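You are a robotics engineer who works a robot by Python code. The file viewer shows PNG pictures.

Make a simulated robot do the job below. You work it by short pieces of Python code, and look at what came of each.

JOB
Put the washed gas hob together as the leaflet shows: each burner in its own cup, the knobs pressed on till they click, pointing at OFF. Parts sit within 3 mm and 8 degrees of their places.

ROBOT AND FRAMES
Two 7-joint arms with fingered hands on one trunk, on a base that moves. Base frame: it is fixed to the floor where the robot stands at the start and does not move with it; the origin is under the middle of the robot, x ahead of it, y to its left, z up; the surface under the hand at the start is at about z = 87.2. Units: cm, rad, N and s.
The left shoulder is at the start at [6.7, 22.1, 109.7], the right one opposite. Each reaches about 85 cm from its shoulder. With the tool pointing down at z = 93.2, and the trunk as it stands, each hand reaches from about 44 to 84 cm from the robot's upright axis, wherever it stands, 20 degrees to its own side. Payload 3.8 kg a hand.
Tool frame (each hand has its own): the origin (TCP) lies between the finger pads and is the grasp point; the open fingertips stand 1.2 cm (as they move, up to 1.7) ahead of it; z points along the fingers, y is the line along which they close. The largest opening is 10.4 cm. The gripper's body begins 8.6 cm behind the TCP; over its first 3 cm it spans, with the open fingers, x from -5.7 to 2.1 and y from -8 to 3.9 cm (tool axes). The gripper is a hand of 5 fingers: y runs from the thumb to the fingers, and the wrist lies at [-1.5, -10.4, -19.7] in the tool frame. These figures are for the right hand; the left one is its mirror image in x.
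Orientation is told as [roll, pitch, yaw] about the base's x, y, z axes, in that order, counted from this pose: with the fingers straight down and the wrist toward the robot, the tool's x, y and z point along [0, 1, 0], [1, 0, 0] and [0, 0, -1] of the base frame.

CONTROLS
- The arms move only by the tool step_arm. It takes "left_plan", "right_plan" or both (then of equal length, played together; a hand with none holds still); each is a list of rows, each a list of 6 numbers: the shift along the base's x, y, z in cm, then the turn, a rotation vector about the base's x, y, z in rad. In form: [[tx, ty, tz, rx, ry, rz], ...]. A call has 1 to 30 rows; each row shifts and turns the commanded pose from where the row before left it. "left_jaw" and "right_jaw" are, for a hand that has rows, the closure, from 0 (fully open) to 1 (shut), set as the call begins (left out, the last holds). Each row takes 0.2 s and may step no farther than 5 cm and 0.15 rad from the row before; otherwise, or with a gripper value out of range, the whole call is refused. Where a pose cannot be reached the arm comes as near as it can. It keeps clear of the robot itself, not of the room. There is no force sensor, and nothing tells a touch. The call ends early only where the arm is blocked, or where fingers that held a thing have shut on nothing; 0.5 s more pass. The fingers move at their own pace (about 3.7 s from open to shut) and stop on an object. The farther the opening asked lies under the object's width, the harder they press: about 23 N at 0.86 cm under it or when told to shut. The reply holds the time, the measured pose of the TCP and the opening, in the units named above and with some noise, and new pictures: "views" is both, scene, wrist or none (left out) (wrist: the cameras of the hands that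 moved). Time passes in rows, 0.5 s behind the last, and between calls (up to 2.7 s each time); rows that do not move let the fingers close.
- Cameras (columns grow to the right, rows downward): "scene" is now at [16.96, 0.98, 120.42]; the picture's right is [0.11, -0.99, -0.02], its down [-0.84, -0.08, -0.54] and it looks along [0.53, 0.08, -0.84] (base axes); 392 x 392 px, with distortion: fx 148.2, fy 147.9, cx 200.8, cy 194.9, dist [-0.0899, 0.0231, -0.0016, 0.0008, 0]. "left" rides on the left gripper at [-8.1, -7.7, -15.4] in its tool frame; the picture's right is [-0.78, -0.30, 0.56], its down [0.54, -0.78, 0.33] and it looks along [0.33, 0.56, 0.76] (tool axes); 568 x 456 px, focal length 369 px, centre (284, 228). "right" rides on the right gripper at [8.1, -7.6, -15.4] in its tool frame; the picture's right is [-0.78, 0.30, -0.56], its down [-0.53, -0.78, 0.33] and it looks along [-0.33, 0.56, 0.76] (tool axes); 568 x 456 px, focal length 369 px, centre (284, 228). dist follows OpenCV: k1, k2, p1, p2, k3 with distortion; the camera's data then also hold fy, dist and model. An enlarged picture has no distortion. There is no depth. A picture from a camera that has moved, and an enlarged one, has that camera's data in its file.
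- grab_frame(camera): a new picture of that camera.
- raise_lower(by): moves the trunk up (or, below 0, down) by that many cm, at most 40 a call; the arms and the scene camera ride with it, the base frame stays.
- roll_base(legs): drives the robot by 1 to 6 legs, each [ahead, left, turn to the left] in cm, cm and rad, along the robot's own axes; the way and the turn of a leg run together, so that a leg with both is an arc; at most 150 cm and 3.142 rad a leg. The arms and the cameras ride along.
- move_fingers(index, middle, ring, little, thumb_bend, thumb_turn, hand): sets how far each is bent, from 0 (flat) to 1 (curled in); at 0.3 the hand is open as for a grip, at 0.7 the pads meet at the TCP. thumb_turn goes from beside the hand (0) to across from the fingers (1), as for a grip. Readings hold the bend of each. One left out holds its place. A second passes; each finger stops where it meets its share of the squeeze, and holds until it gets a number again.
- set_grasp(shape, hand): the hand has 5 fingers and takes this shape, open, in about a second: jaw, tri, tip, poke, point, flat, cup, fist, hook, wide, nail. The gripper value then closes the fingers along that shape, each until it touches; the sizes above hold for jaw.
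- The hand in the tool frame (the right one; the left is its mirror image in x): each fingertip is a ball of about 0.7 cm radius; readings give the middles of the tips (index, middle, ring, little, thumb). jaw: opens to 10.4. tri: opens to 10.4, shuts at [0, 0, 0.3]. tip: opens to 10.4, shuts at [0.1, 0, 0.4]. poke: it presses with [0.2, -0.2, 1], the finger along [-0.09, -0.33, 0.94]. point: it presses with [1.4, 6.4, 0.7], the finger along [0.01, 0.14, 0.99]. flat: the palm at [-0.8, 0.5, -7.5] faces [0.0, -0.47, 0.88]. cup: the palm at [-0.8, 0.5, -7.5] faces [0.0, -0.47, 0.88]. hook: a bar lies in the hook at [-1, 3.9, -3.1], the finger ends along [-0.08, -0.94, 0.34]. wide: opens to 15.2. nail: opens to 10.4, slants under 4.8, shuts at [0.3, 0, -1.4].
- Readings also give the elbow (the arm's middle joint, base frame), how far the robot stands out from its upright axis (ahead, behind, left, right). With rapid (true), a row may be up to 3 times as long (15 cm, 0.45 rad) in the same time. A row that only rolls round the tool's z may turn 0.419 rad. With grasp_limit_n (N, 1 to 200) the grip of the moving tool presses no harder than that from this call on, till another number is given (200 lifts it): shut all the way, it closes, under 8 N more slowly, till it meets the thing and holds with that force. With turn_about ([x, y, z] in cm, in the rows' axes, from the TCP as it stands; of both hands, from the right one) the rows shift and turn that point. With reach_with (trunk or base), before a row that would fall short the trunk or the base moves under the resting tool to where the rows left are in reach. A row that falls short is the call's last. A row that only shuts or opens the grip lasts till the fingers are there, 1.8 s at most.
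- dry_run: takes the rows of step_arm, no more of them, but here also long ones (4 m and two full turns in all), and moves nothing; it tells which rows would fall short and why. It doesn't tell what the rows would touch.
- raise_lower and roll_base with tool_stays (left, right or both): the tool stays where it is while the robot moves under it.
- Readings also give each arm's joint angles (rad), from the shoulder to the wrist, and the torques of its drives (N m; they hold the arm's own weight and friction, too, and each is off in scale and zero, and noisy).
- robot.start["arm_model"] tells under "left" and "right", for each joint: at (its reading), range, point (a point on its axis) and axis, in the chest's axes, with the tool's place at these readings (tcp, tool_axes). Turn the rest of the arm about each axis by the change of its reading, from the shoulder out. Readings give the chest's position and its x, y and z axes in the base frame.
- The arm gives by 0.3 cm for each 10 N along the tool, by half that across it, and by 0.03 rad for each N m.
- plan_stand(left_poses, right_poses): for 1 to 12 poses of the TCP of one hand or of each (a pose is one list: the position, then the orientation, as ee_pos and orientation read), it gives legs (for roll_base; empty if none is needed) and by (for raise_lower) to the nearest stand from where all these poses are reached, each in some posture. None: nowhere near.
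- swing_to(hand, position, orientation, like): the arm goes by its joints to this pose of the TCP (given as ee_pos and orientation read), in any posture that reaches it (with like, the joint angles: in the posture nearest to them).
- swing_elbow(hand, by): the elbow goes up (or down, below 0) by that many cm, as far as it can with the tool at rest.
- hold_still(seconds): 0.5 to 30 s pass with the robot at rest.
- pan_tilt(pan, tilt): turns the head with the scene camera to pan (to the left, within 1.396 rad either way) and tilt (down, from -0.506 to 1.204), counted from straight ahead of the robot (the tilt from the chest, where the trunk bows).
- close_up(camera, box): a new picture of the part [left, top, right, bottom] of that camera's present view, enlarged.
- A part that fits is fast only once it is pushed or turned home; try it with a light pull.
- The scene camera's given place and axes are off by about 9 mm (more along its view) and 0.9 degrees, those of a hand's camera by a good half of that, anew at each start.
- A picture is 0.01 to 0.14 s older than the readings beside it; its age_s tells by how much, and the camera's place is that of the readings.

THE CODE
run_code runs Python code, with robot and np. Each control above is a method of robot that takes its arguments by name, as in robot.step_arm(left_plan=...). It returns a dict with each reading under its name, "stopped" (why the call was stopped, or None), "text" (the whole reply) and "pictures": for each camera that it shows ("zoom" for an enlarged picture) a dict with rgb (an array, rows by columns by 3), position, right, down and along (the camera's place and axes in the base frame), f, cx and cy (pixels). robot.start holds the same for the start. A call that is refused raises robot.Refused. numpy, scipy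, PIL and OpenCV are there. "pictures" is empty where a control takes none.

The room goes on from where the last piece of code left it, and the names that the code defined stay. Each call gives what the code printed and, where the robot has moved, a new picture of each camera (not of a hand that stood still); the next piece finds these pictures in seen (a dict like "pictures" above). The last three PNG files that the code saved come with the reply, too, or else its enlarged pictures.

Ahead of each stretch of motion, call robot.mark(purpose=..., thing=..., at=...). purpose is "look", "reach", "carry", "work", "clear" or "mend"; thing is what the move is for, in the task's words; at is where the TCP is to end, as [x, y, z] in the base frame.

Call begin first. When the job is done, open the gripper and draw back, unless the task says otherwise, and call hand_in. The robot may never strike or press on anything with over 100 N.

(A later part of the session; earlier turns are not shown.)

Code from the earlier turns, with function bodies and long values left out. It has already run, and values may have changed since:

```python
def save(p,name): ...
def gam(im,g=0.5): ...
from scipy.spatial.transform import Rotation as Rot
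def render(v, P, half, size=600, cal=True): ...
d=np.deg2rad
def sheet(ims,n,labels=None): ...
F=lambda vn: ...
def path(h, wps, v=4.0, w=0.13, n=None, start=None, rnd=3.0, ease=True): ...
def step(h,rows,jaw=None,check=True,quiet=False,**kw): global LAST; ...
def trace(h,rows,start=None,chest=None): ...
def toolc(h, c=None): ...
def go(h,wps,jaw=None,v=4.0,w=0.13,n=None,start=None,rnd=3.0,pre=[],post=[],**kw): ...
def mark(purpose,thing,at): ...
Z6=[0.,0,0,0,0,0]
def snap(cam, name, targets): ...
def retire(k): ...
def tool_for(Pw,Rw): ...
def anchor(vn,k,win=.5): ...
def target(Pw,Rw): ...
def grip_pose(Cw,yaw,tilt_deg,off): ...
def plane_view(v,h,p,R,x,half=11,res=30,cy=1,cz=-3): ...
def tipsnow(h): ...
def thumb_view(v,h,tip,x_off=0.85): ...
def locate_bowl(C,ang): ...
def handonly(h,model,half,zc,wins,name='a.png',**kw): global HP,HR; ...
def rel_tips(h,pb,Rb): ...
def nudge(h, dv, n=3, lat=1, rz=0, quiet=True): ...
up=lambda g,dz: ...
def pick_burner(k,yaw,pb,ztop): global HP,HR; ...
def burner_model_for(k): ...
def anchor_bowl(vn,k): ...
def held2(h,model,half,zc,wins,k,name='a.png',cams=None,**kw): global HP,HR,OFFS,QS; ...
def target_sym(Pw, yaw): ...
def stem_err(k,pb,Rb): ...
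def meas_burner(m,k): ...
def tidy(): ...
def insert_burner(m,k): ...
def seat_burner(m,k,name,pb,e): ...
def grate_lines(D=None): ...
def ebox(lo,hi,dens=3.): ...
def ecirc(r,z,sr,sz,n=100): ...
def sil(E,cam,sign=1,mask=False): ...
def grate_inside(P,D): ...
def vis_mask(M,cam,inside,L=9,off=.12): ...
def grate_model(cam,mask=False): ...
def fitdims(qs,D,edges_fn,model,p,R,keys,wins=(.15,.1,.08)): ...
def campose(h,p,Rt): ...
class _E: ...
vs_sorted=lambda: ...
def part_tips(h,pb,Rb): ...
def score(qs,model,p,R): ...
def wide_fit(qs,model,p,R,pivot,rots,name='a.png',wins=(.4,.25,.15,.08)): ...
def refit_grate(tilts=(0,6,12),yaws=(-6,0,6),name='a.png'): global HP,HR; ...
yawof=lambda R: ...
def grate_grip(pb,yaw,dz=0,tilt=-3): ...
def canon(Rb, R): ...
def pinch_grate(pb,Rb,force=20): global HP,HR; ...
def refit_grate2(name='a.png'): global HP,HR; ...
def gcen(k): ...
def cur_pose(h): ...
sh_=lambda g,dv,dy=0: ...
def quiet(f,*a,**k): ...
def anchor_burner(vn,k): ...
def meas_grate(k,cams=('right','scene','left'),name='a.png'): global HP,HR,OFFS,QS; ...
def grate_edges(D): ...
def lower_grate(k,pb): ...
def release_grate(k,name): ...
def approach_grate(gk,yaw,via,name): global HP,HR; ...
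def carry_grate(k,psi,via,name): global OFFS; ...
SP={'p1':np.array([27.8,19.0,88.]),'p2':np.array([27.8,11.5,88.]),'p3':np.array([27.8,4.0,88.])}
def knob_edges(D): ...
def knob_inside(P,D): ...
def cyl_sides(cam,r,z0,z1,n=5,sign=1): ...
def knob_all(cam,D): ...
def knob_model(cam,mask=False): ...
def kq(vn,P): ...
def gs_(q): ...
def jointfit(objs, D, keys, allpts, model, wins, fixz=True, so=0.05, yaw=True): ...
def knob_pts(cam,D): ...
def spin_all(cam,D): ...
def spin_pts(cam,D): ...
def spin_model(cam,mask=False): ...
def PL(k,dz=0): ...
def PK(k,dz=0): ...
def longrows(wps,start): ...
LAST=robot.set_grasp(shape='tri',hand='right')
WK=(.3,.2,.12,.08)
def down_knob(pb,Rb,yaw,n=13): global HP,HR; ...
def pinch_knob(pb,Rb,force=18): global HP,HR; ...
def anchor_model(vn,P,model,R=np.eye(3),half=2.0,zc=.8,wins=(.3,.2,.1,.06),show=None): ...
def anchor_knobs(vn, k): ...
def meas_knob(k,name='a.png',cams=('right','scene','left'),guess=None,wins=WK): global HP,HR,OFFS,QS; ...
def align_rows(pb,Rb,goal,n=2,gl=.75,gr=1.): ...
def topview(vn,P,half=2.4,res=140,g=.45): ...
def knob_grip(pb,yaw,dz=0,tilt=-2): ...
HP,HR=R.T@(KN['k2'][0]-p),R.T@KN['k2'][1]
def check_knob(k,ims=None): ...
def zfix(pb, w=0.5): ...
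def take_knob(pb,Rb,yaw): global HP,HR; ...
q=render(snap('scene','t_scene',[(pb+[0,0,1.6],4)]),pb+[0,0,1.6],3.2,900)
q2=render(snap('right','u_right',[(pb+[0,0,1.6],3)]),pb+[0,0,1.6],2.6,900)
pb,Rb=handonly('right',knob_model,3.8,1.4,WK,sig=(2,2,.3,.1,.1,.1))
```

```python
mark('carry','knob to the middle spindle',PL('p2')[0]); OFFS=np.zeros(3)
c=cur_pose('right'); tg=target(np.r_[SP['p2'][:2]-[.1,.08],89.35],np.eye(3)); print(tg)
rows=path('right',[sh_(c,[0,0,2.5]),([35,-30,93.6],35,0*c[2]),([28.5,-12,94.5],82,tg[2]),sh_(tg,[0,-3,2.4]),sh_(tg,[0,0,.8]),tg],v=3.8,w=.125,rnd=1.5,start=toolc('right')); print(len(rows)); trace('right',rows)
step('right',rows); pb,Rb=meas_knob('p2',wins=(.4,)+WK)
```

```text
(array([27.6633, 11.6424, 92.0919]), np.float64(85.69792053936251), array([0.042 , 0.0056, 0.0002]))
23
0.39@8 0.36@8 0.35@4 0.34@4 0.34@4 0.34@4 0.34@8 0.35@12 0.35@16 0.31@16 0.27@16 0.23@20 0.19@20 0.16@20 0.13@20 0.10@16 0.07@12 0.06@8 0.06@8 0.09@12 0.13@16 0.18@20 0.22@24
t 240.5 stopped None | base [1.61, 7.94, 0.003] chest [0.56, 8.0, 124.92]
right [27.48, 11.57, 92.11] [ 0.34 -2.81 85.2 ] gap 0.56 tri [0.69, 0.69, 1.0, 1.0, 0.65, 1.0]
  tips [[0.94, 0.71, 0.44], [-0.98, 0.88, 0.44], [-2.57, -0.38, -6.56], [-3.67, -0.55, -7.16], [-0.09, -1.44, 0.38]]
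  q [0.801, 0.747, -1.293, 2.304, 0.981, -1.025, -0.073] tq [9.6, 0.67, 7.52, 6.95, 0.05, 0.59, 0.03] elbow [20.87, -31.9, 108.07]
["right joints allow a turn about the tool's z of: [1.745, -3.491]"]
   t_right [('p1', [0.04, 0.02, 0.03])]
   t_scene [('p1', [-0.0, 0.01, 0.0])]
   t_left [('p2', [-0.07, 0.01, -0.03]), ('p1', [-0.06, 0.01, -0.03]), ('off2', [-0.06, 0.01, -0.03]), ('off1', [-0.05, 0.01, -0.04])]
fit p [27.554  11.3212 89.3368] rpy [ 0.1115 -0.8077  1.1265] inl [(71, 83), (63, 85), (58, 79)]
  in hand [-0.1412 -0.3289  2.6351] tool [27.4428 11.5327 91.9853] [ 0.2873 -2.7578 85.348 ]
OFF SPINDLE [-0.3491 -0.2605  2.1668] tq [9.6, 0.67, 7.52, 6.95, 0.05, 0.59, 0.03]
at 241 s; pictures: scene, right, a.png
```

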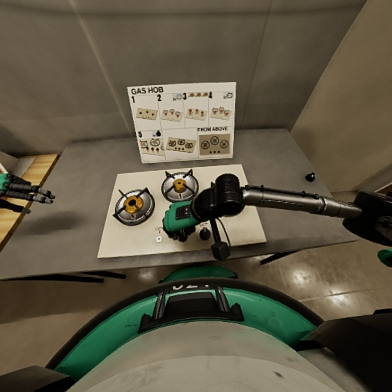

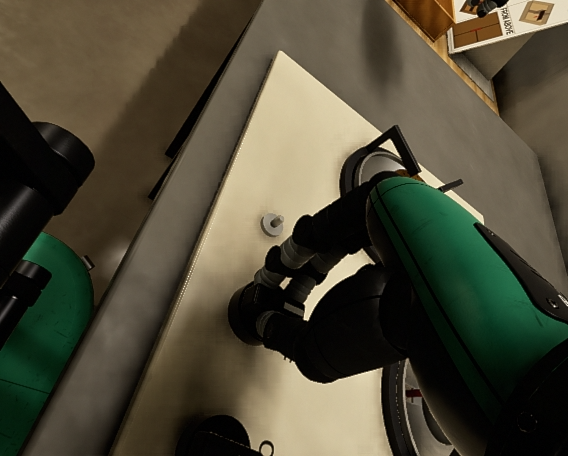

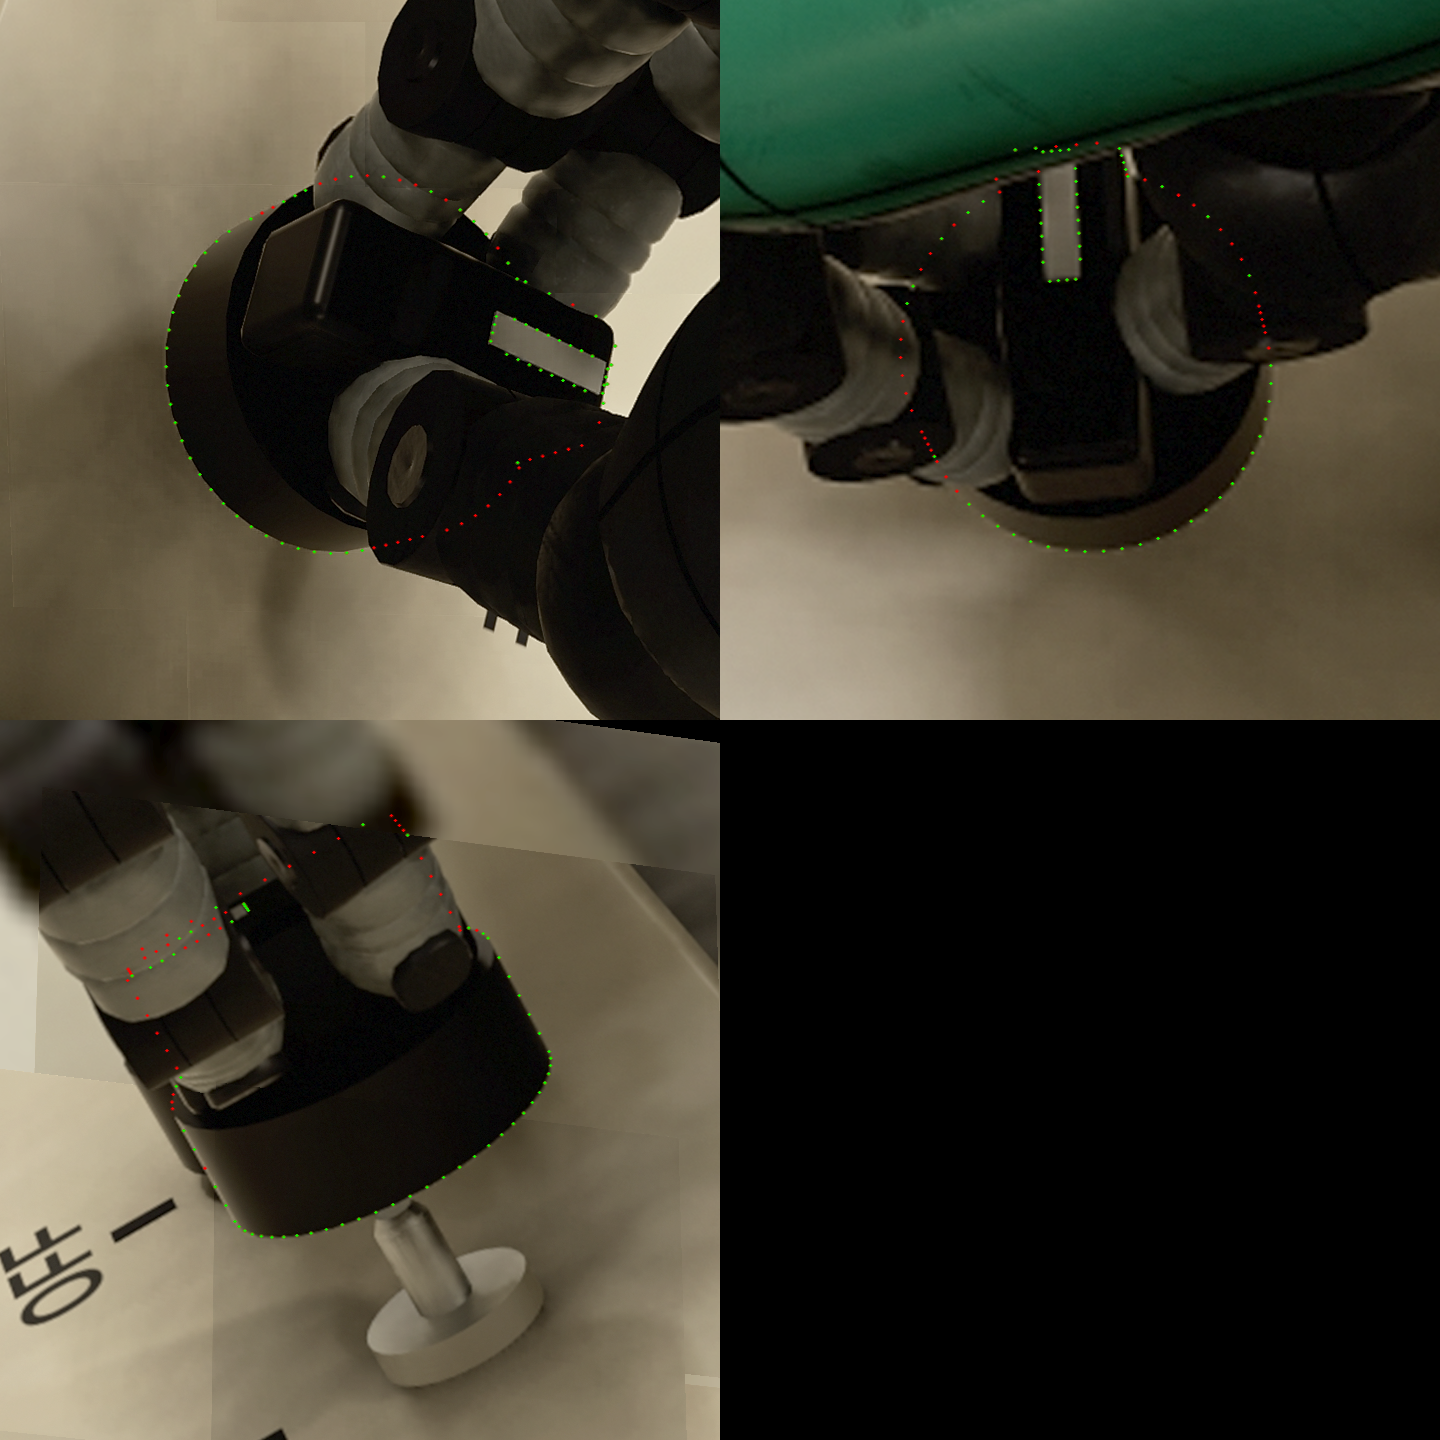

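```python
def slide_knob(k,pb,Rb,yawgoal=0):
    e=SP[k]-pb; rz=float(d(yawgoal-yawof(Rb))); nudge('right',[e[0]*.75,e[1]*.75,1.72+e[2]],2,1,rz if abs(rz)>.02 else 0); pb,Rb=meas_knob(k,name='b.png'); print(LAST['right_fingertips'])
    e=SP[k]-pb
    if np.hypot(*e[:2])<.16 and abs(yawof(Rb)-yawgoal)<2.5:
        mark('work','press the knob on its spindle',PL(k)[0]); dz=(.85+e[2]+.1)/4
        step('right',[[float(e[0]*.8),float(e[1]*.8),-.02,0,0,0],[0,0,-.08,0,0,0]]+[[0,0,float(dz),0,0,0]]*4,quiet=True); pb,Rb=meas_knob(k,wins=(.5,)+WK); print(LAST['right_fingertips'])
    return pb,Rb
pb,Rb=slide_knob('p2',pb,Rb,1.5)
```

```text
t_right [('p1', [0.01, 0.1, 0.08])]
   t_scene [('p1', [-0.01, 0.01, -0.0])]
   t_left [('p2', [-0.06, 0.01, -0.03]), ('p1', [-0.06, 0.01, -0.03]), ('off2', [-0.05, 0.01, -0.04]), ('off1', [-0.04, 0.02, -0.04])]
fit p [28.0991 11.4423 88.9269] rpy [-0.0366 -2.3453 -5.4113] inl [(67, 80), (56, 79), (51, 74)]
  in hand [-0.2585 -0.3172  2.6408] tool [27.8638 11.658  91.5801] [ 0.1399 -2.6232 85.3592]
OFF SPINDLE [ 0.196  -0.1394  1.7569] tq [8.61, -0.13, 7.93, 6.69, 0.03, 0.68, -0.05]
[[0.51, 0.79, 0.46], [-1.02, 0.87, 0.33], [-2.57, -0.38, -6.56], [-3.67, -0.55, -7.16], [-0.09, -1.44, 0.38]]
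at 241 s; pictures: scene, right, b.png
```

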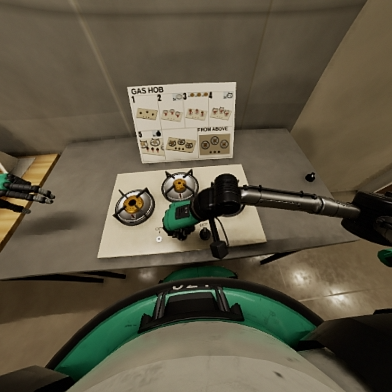

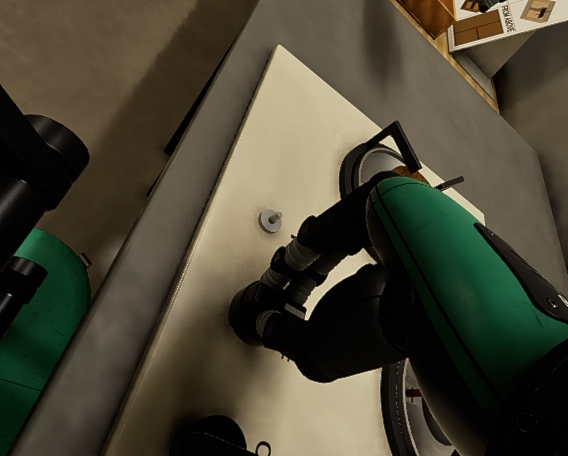

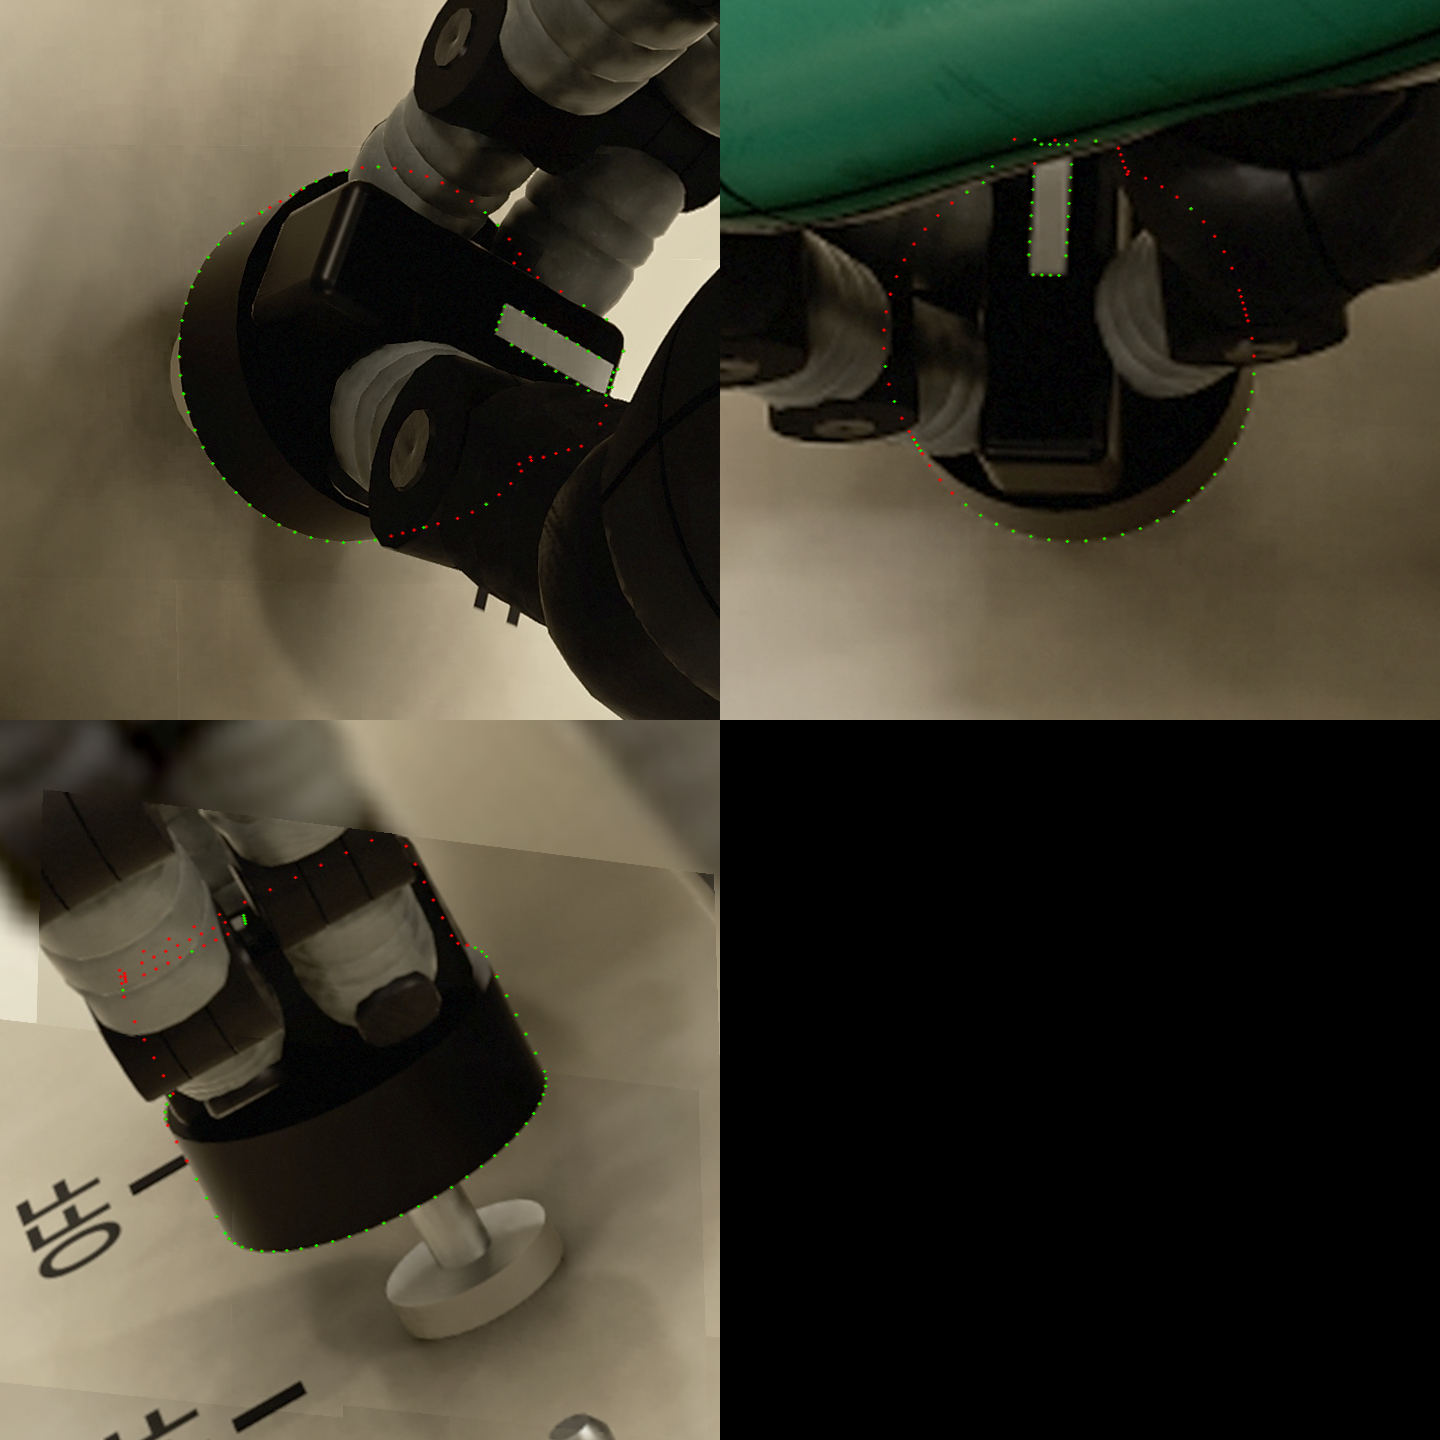

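```python
step('right',align_rows(pb,Rb,SP['p2']+[0,0,1.68],2,gl=.7,gr=1.),quiet=True,grasp_limit_n=10); pb,Rb=meas_knob('p2'); print(LAST['right_fingertips'])
```

```text
t_right [('p1', [0.04, -0.02, 0.0])]
   t_scene [('p1', [0.0, 0.01, 0.0])]
   t_left [('p2', [-0.06, 0.01, -0.03]), ('p1', [-0.06, 0.01, -0.03]), ('off2', [-0.05, 0.01, -0.03]), ('off1', [-0.04, 0.02, -0.04])]
fit p [27.848  11.5328 88.8568] rpy [0.4847 3.3847 6.2334] inl [(66, 83), (76, 90), (53, 79)]
  in hand [-0.0431 -0.3713  2.6027] tool [27.9112 11.779  91.4738] [ 2.4011 -2.7608 90.6554]
OFF SPINDLE [-0.0551 -0.0489  1.6868] tq [9.5, 0.06, 7.75, 6.57, 0.12, 0.68, -0.03]
[[0.85, 0.72, 0.42], [-0.85, 0.88, 0.39], [-2.57, -0.38, -6.56], [-3.67, -0.55, -7.16], [-0.11, -1.52, 0.33]]
at 242 s; pictures: scene, right, a.png
```

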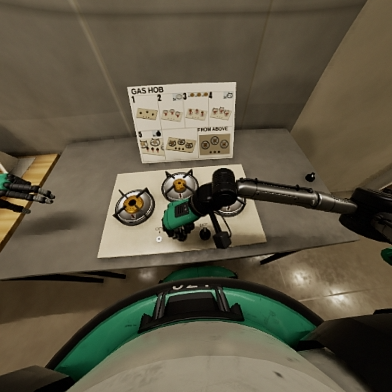

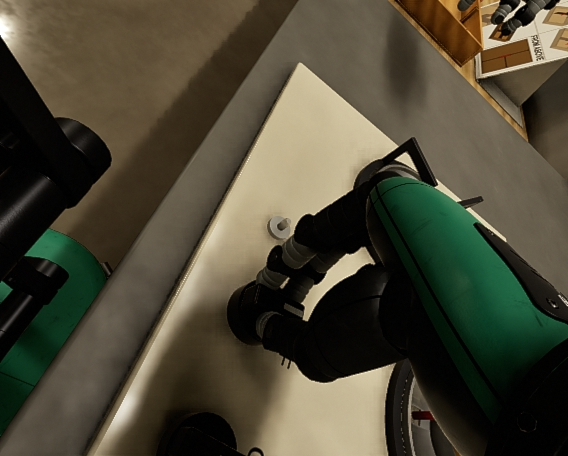

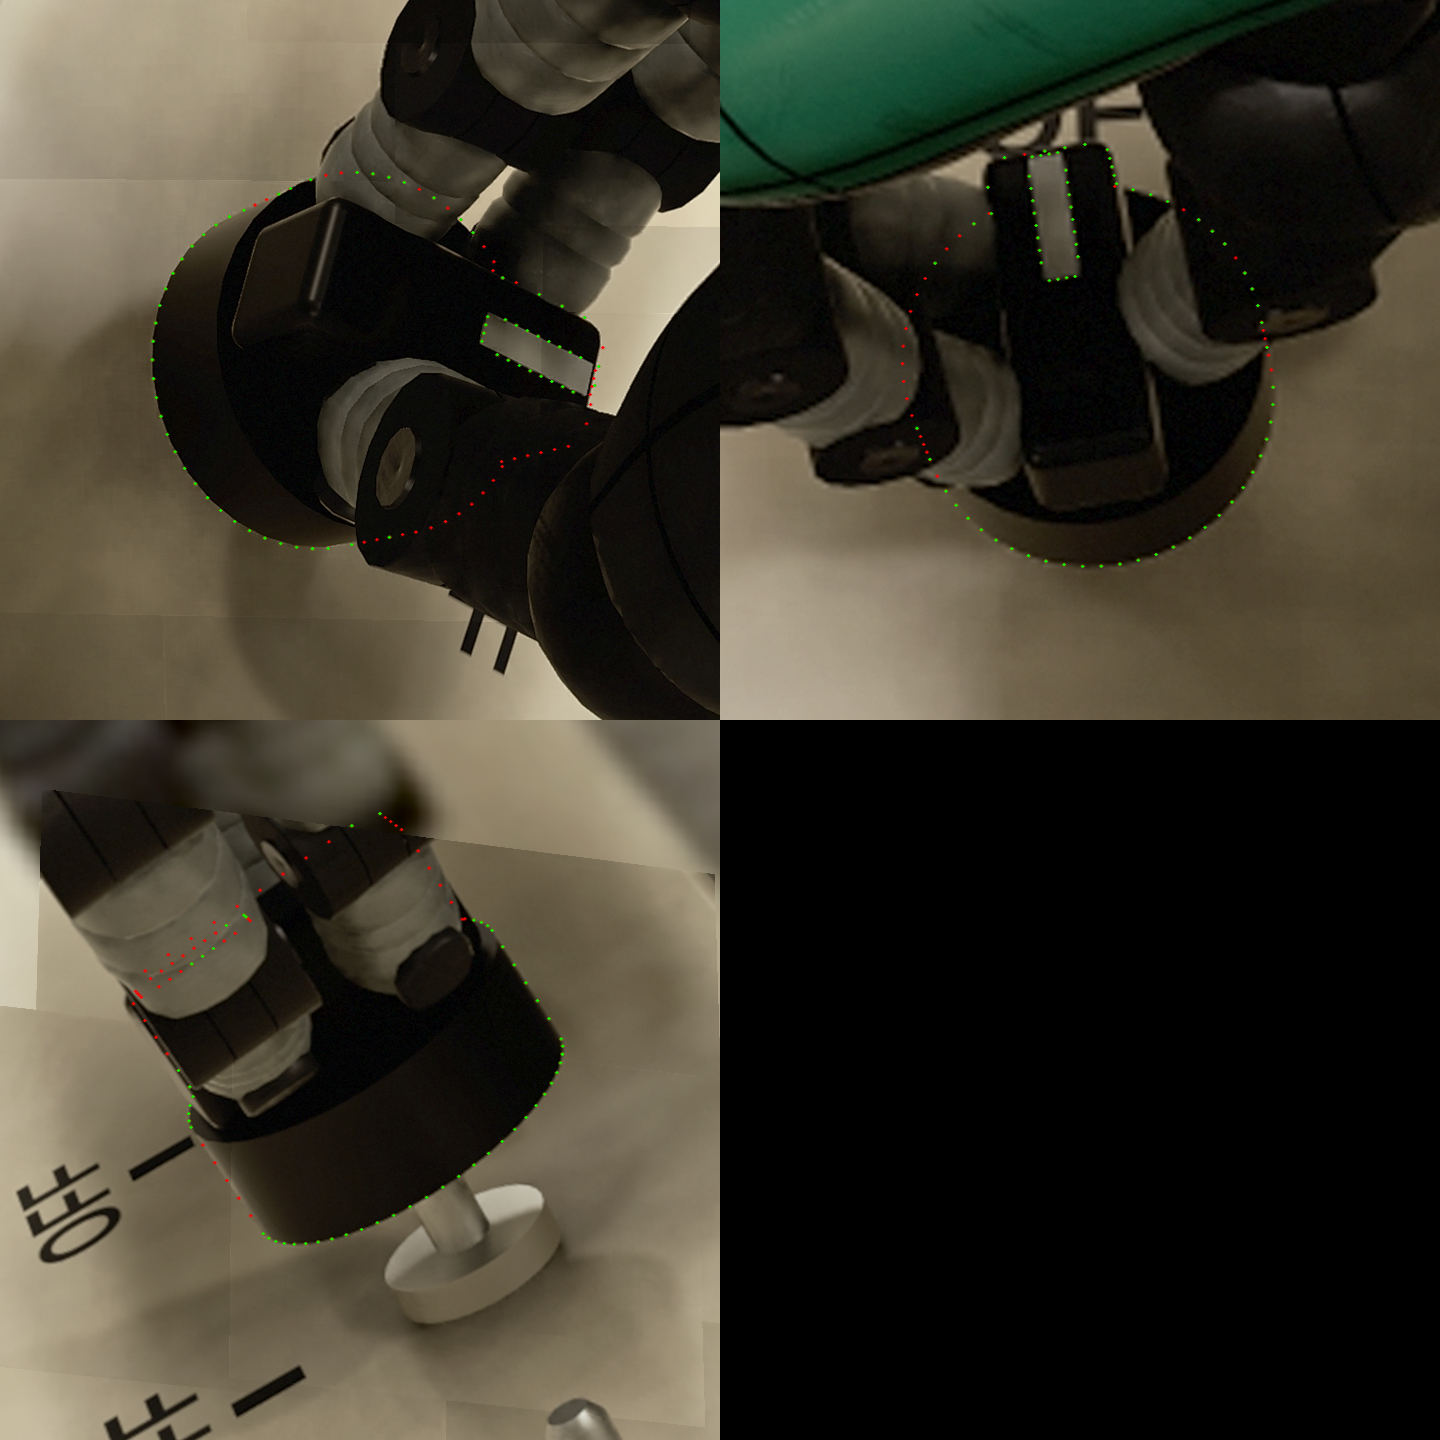

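```python
def rot_rows(rv,e,n):
    p,R=toolc('right'); arm=R@HP; rv=np.array(rv,float); e=np.array(e,float)+arm-Rot.from_rotvec(rv).apply(arm)
    return [[float(t) for t in np.r_[e,rv]/n] for i in range(n)]
mark('work','press the knob on the middle spindle',PL('p2')[0]); e=SP['p2']-pb
step('right',[[float(e[0]*.6),float(e[1]*.6),-.1,0,0,0],[0,0,-.2,0,0,0]]+rot_rows(d(np.array([-.3,-2.4,-4.3])),[0,0,-.46],3),quiet=True); pb,Rb=meas_knob('p2',wins=(.5,)+WK); print(LAST['right_fingertips'])
```

```text
t_right [('p1', [-0.04, -0.04, -0.06])]
   t_scene [('p1', [-0.01, 0.0, -0.0])]
   t_left [('p1', [-0.06, 0.01, -0.03]), ('off2', [-0.05, 0.01, -0.04]), ('off1', [-0.04, 0.02, -0.04])]
fit p [27.824  11.5933 88.141 ] rpy [0.4666 0.6709 1.8979] inl [(60, 82), (62, 87), (58, 77)]
  in hand [-0.0325 -0.3689  2.5894] tool [27.8186 11.849  90.7442] [ 0.2859 -2.5122 86.8183]
OFF SPINDLE [-0.0791  0.0116  0.971 ] tq [8.54, 0.6, 7.51, 7.54, 0.0, 0.69, 0.04]
[[0.85, 0.72, 0.42], [-0.85, 0.88, 0.39], [-2.57, -0.38, -6.56], [-3.67, -0.55, -7.16], [-0.11, -1.52, 0.33]]
at 243 s; pictures: scene, right, a.png
```

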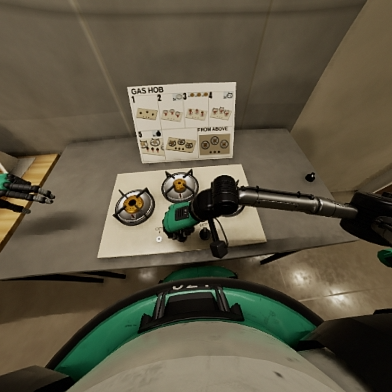

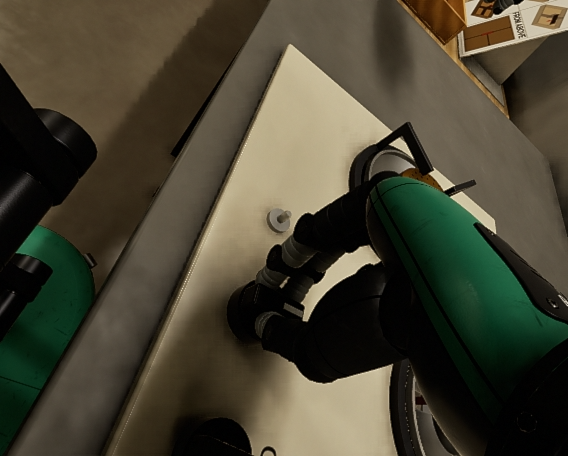

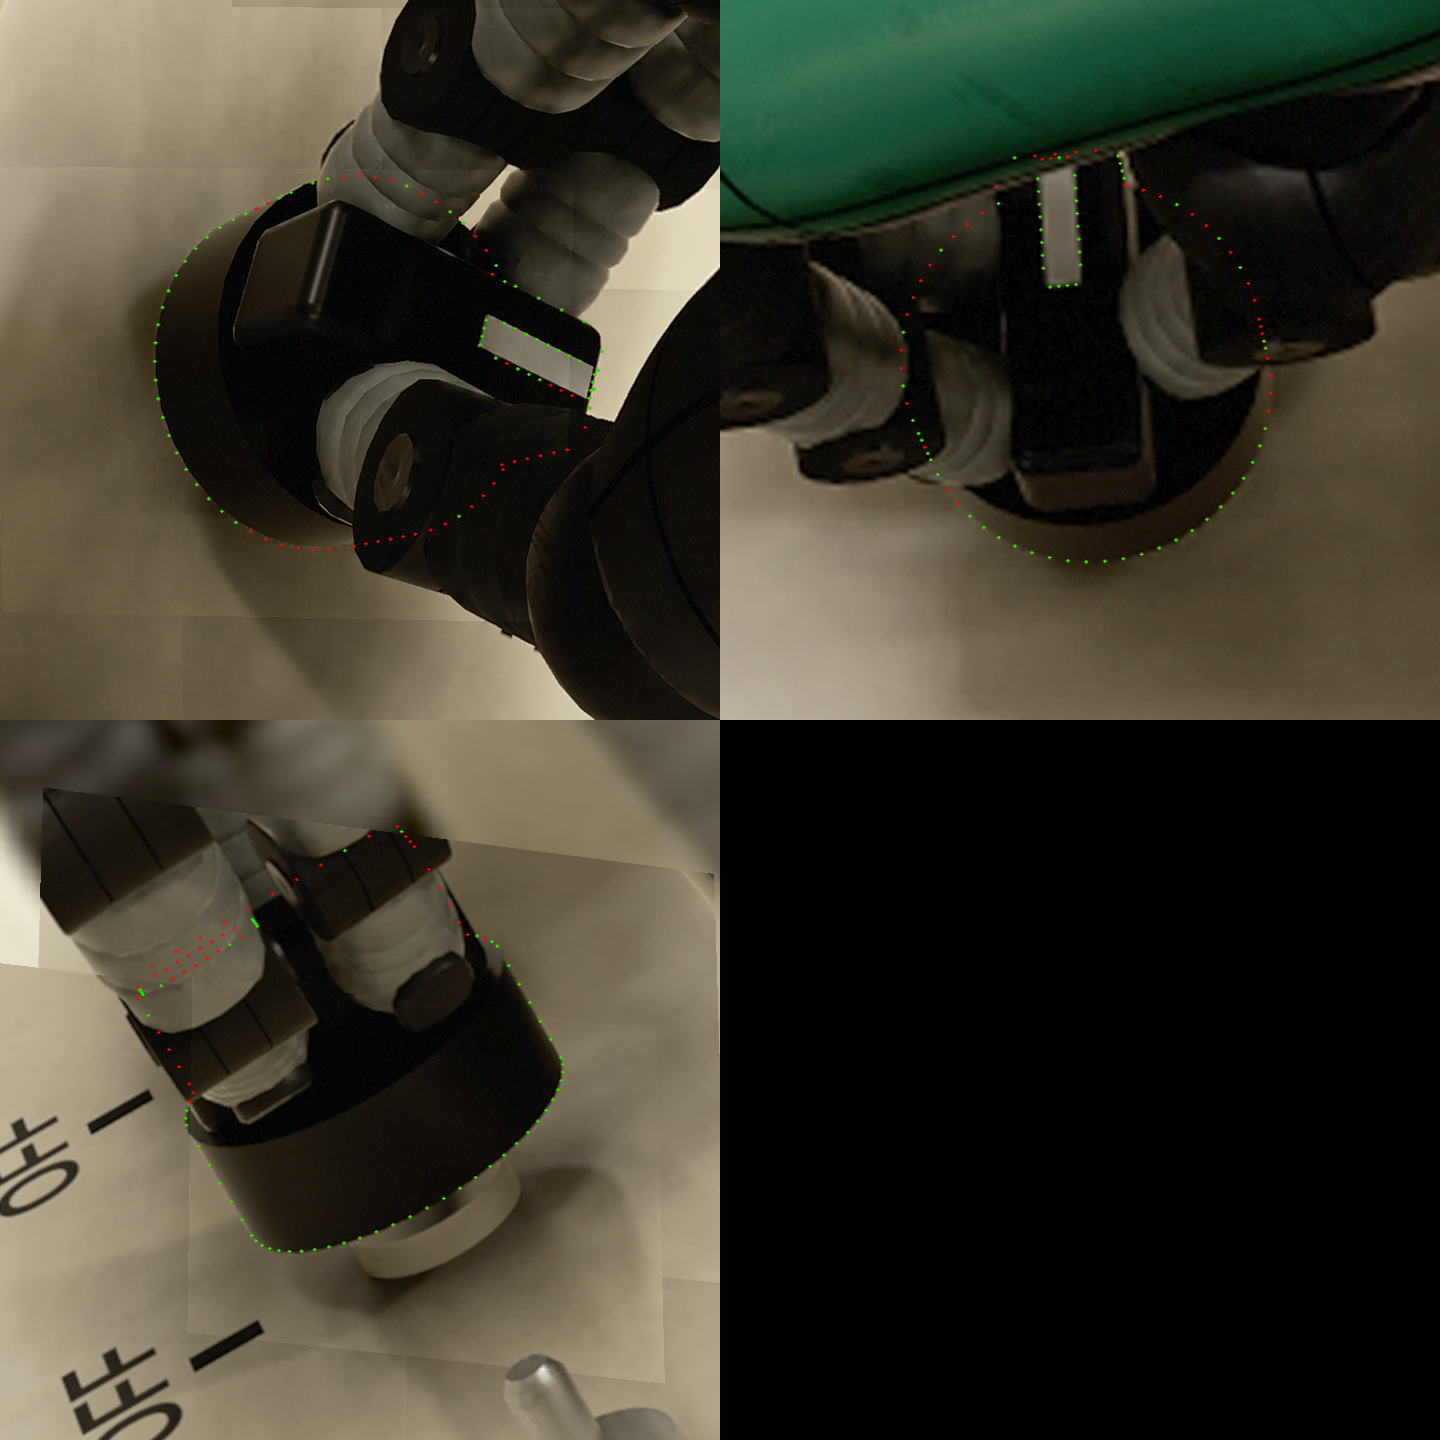

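```python
nudge('right',[.06,-.01,-1.15],6,2); pb,Rb=meas_knob('p2',guess=(SP['p2']+[0,0,.45],Rb)); print(LAST['right_fingertips'])
```

```text
t_right [('p1', [0.04, 0.03, 0.05])]
   t_scene [('p1', [-0.01, 0.02, 0.0])]
   t_left [('p1', [-0.06, 0.01, -0.03]), ('off2', [-0.06, 0.01, -0.04]), ('off1', [-0.04, 0.02, -0.04]), ('off3', [-0.07, 0.01, -0.03])]
fit p [27.9124 11.6044 87.5799] rpy [ 0.3882 -0.7708  2.0833] inl [(43, 81), (48, 84), (51, 71)]
  in hand [-0.0398 -0.4251  2.461 ] tool [27.8901 11.9192 90.0576] [ 0.0102 -2.5964 86.8824]
OFF SPINDLE [0.0093 0.0227 0.4099] tq [6.77, 1.52, 3.57, 4.36, -0.05, -0.11, -0.01]
[[0.85, 0.72, 0.42], [-0.85, 0.88, 0.39], [-2.57, -0.38, -6.56], [-3.67, -0.55, -7.16], [-0.11, -1.52, 0.33]]
at 245 s; pictures: scene, right, a.png
```

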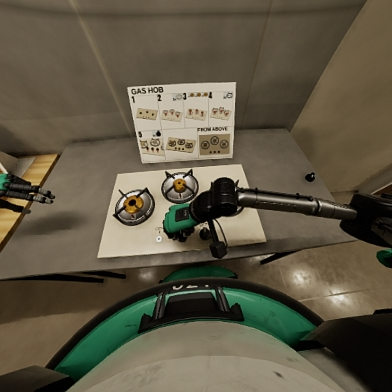

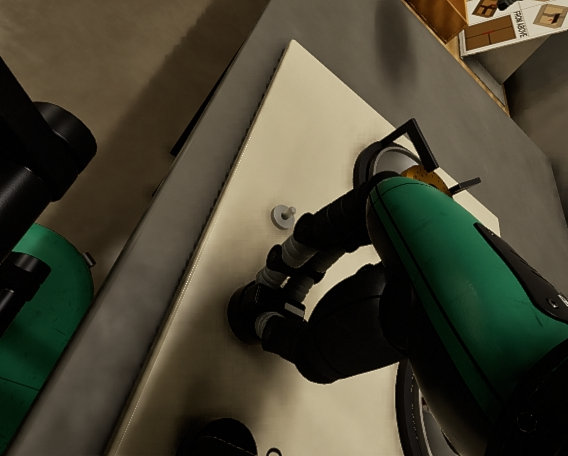

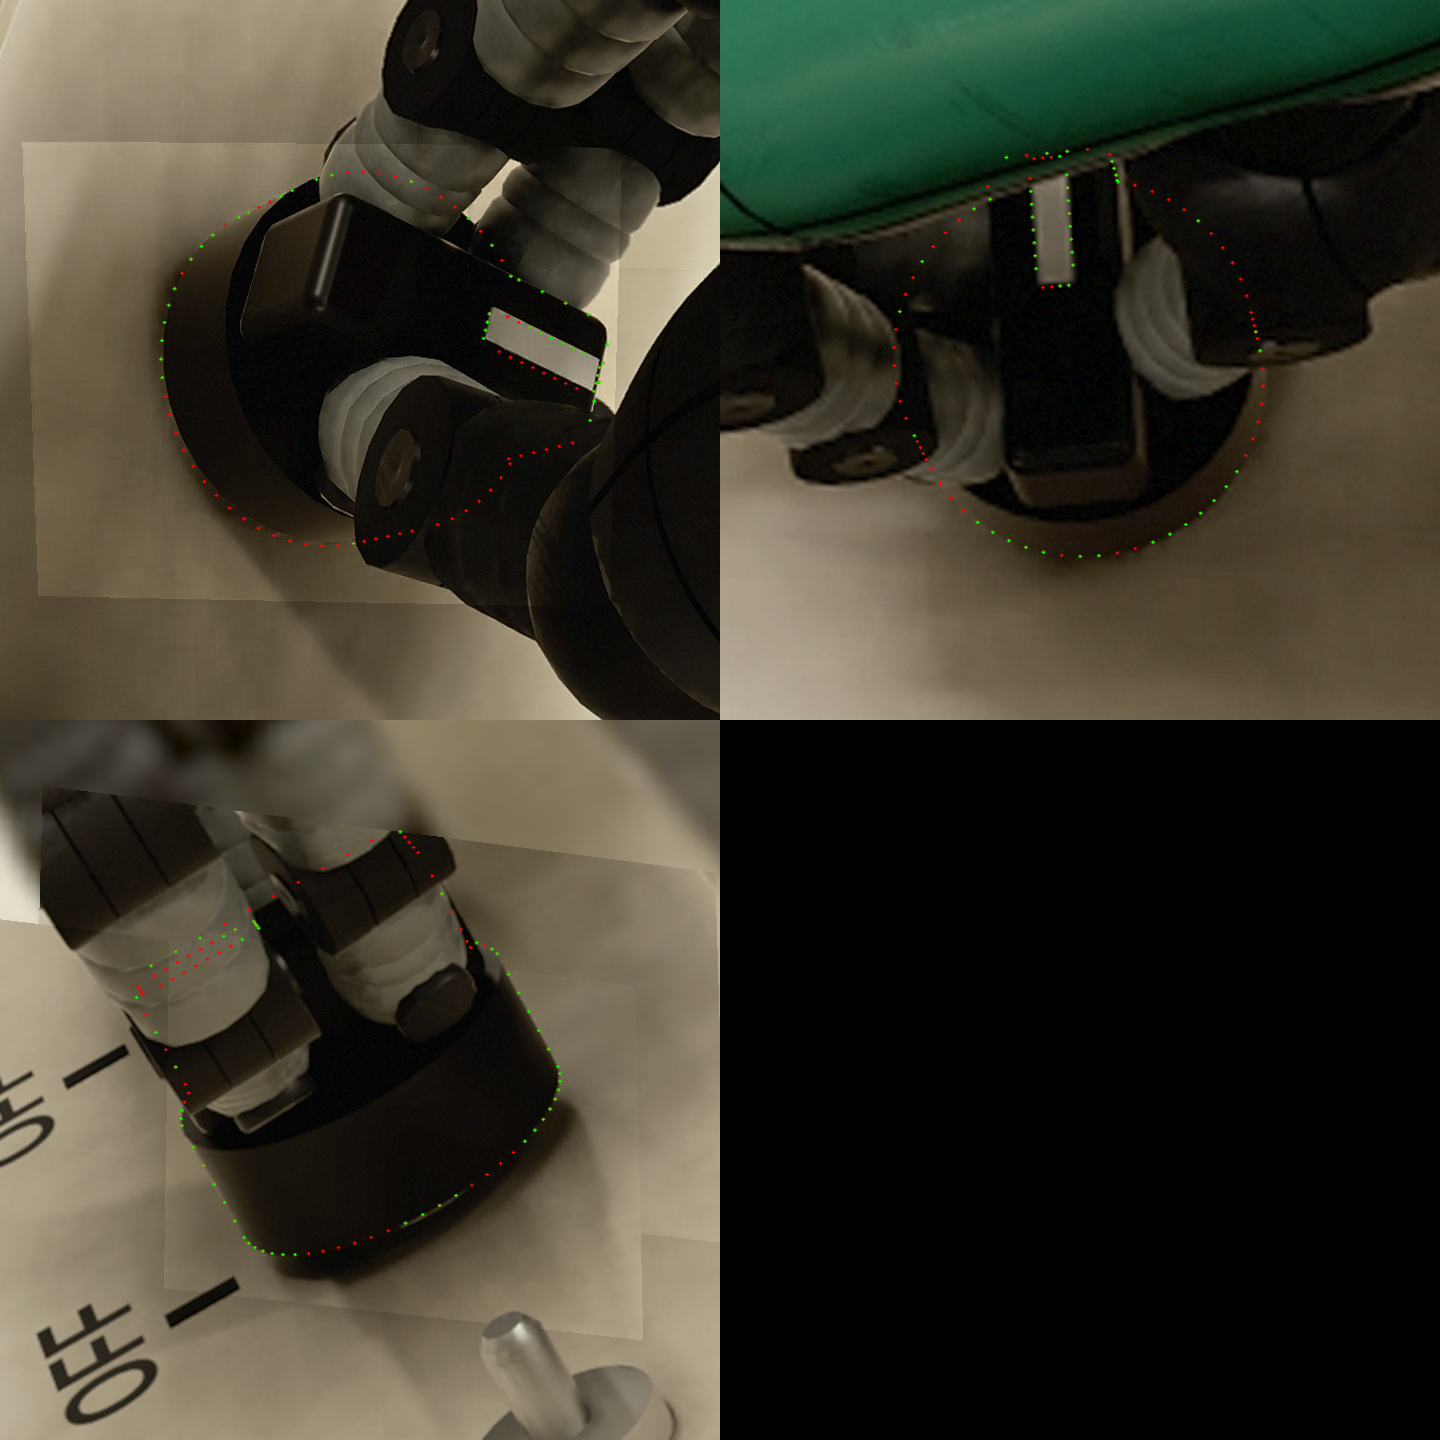

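```python
def pull_knob(k,Rb,name):
    mark('work','light pull on the '+name,toolc('right')[0]+[0,0,.55])
    step('right',[[0,0,.2,0,0,0]]*2+[[0,0,.18,0,0,0]]*4,jaw=1.0,grasp_limit_n=4)
    return meas_knob(k,guess=(SP[k]+[0,0,.6],Rb),wins=(.5,)+WK)
pb,Rb=pull_knob('p2',Rb,'middle knob')
```

```text
t 246.5 stopped None | base [1.6, 7.94, 0.003] chest [0.49, 8.03, 125.13]
right [27.82, 11.98, 90.43] [ 0.4  -2.41 86.86] gap 0.66 tri [0.67, 0.67, 1.0, 1.0, 0.65, 1.0]
  tips [[0.76, 0.89, 0.5], [-0.9, 1.12, 0.38], [-2.49, -0.53, -6.29], [-3.68, -0.59, -6.89], [0.02, -1.44, 0.3]]
  q [0.794, 0.731, -1.309, 2.257, 0.995, -1.002, -0.133] tq [11.08, -0.44, 10.67, 8.29, 0.05, 0.95, 0.06] elbow [21.22, -31.4, 107.88]
["right joints allow a turn about the tool's z of: [1.92, -3.491]"]
   t_right [('p1', [-0.08, 0.02, -0.03])]
   t_scene [('p1', [-0.0, 0.01, 0.0])]
   t_left [('p1', [-0.05, -0.02, 0.05]), ('off2', [-0.05, -0.02, 0.04]), ('off1', [-0.05, -0.02, 0.04])]
fit p [27.9064 11.5796 87.5826] rpy [-0.0127 -0.5346  1.5957] inl [(62, 84), (58, 85), (46, 62)]
  in hand [-0.0807 -0.3178  2.9363] tool [27.8553 11.7686 90.5306] [ 0.3707 -2.5688 86.7778]
OFF SPINDLE [ 0.0033 -0.0021  0.4126] tq [11.08, -0.44, 10.67, 8.29, 0.05, 0.95, 0.06]
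at 246 s; pictures: scene, right, a.png
```

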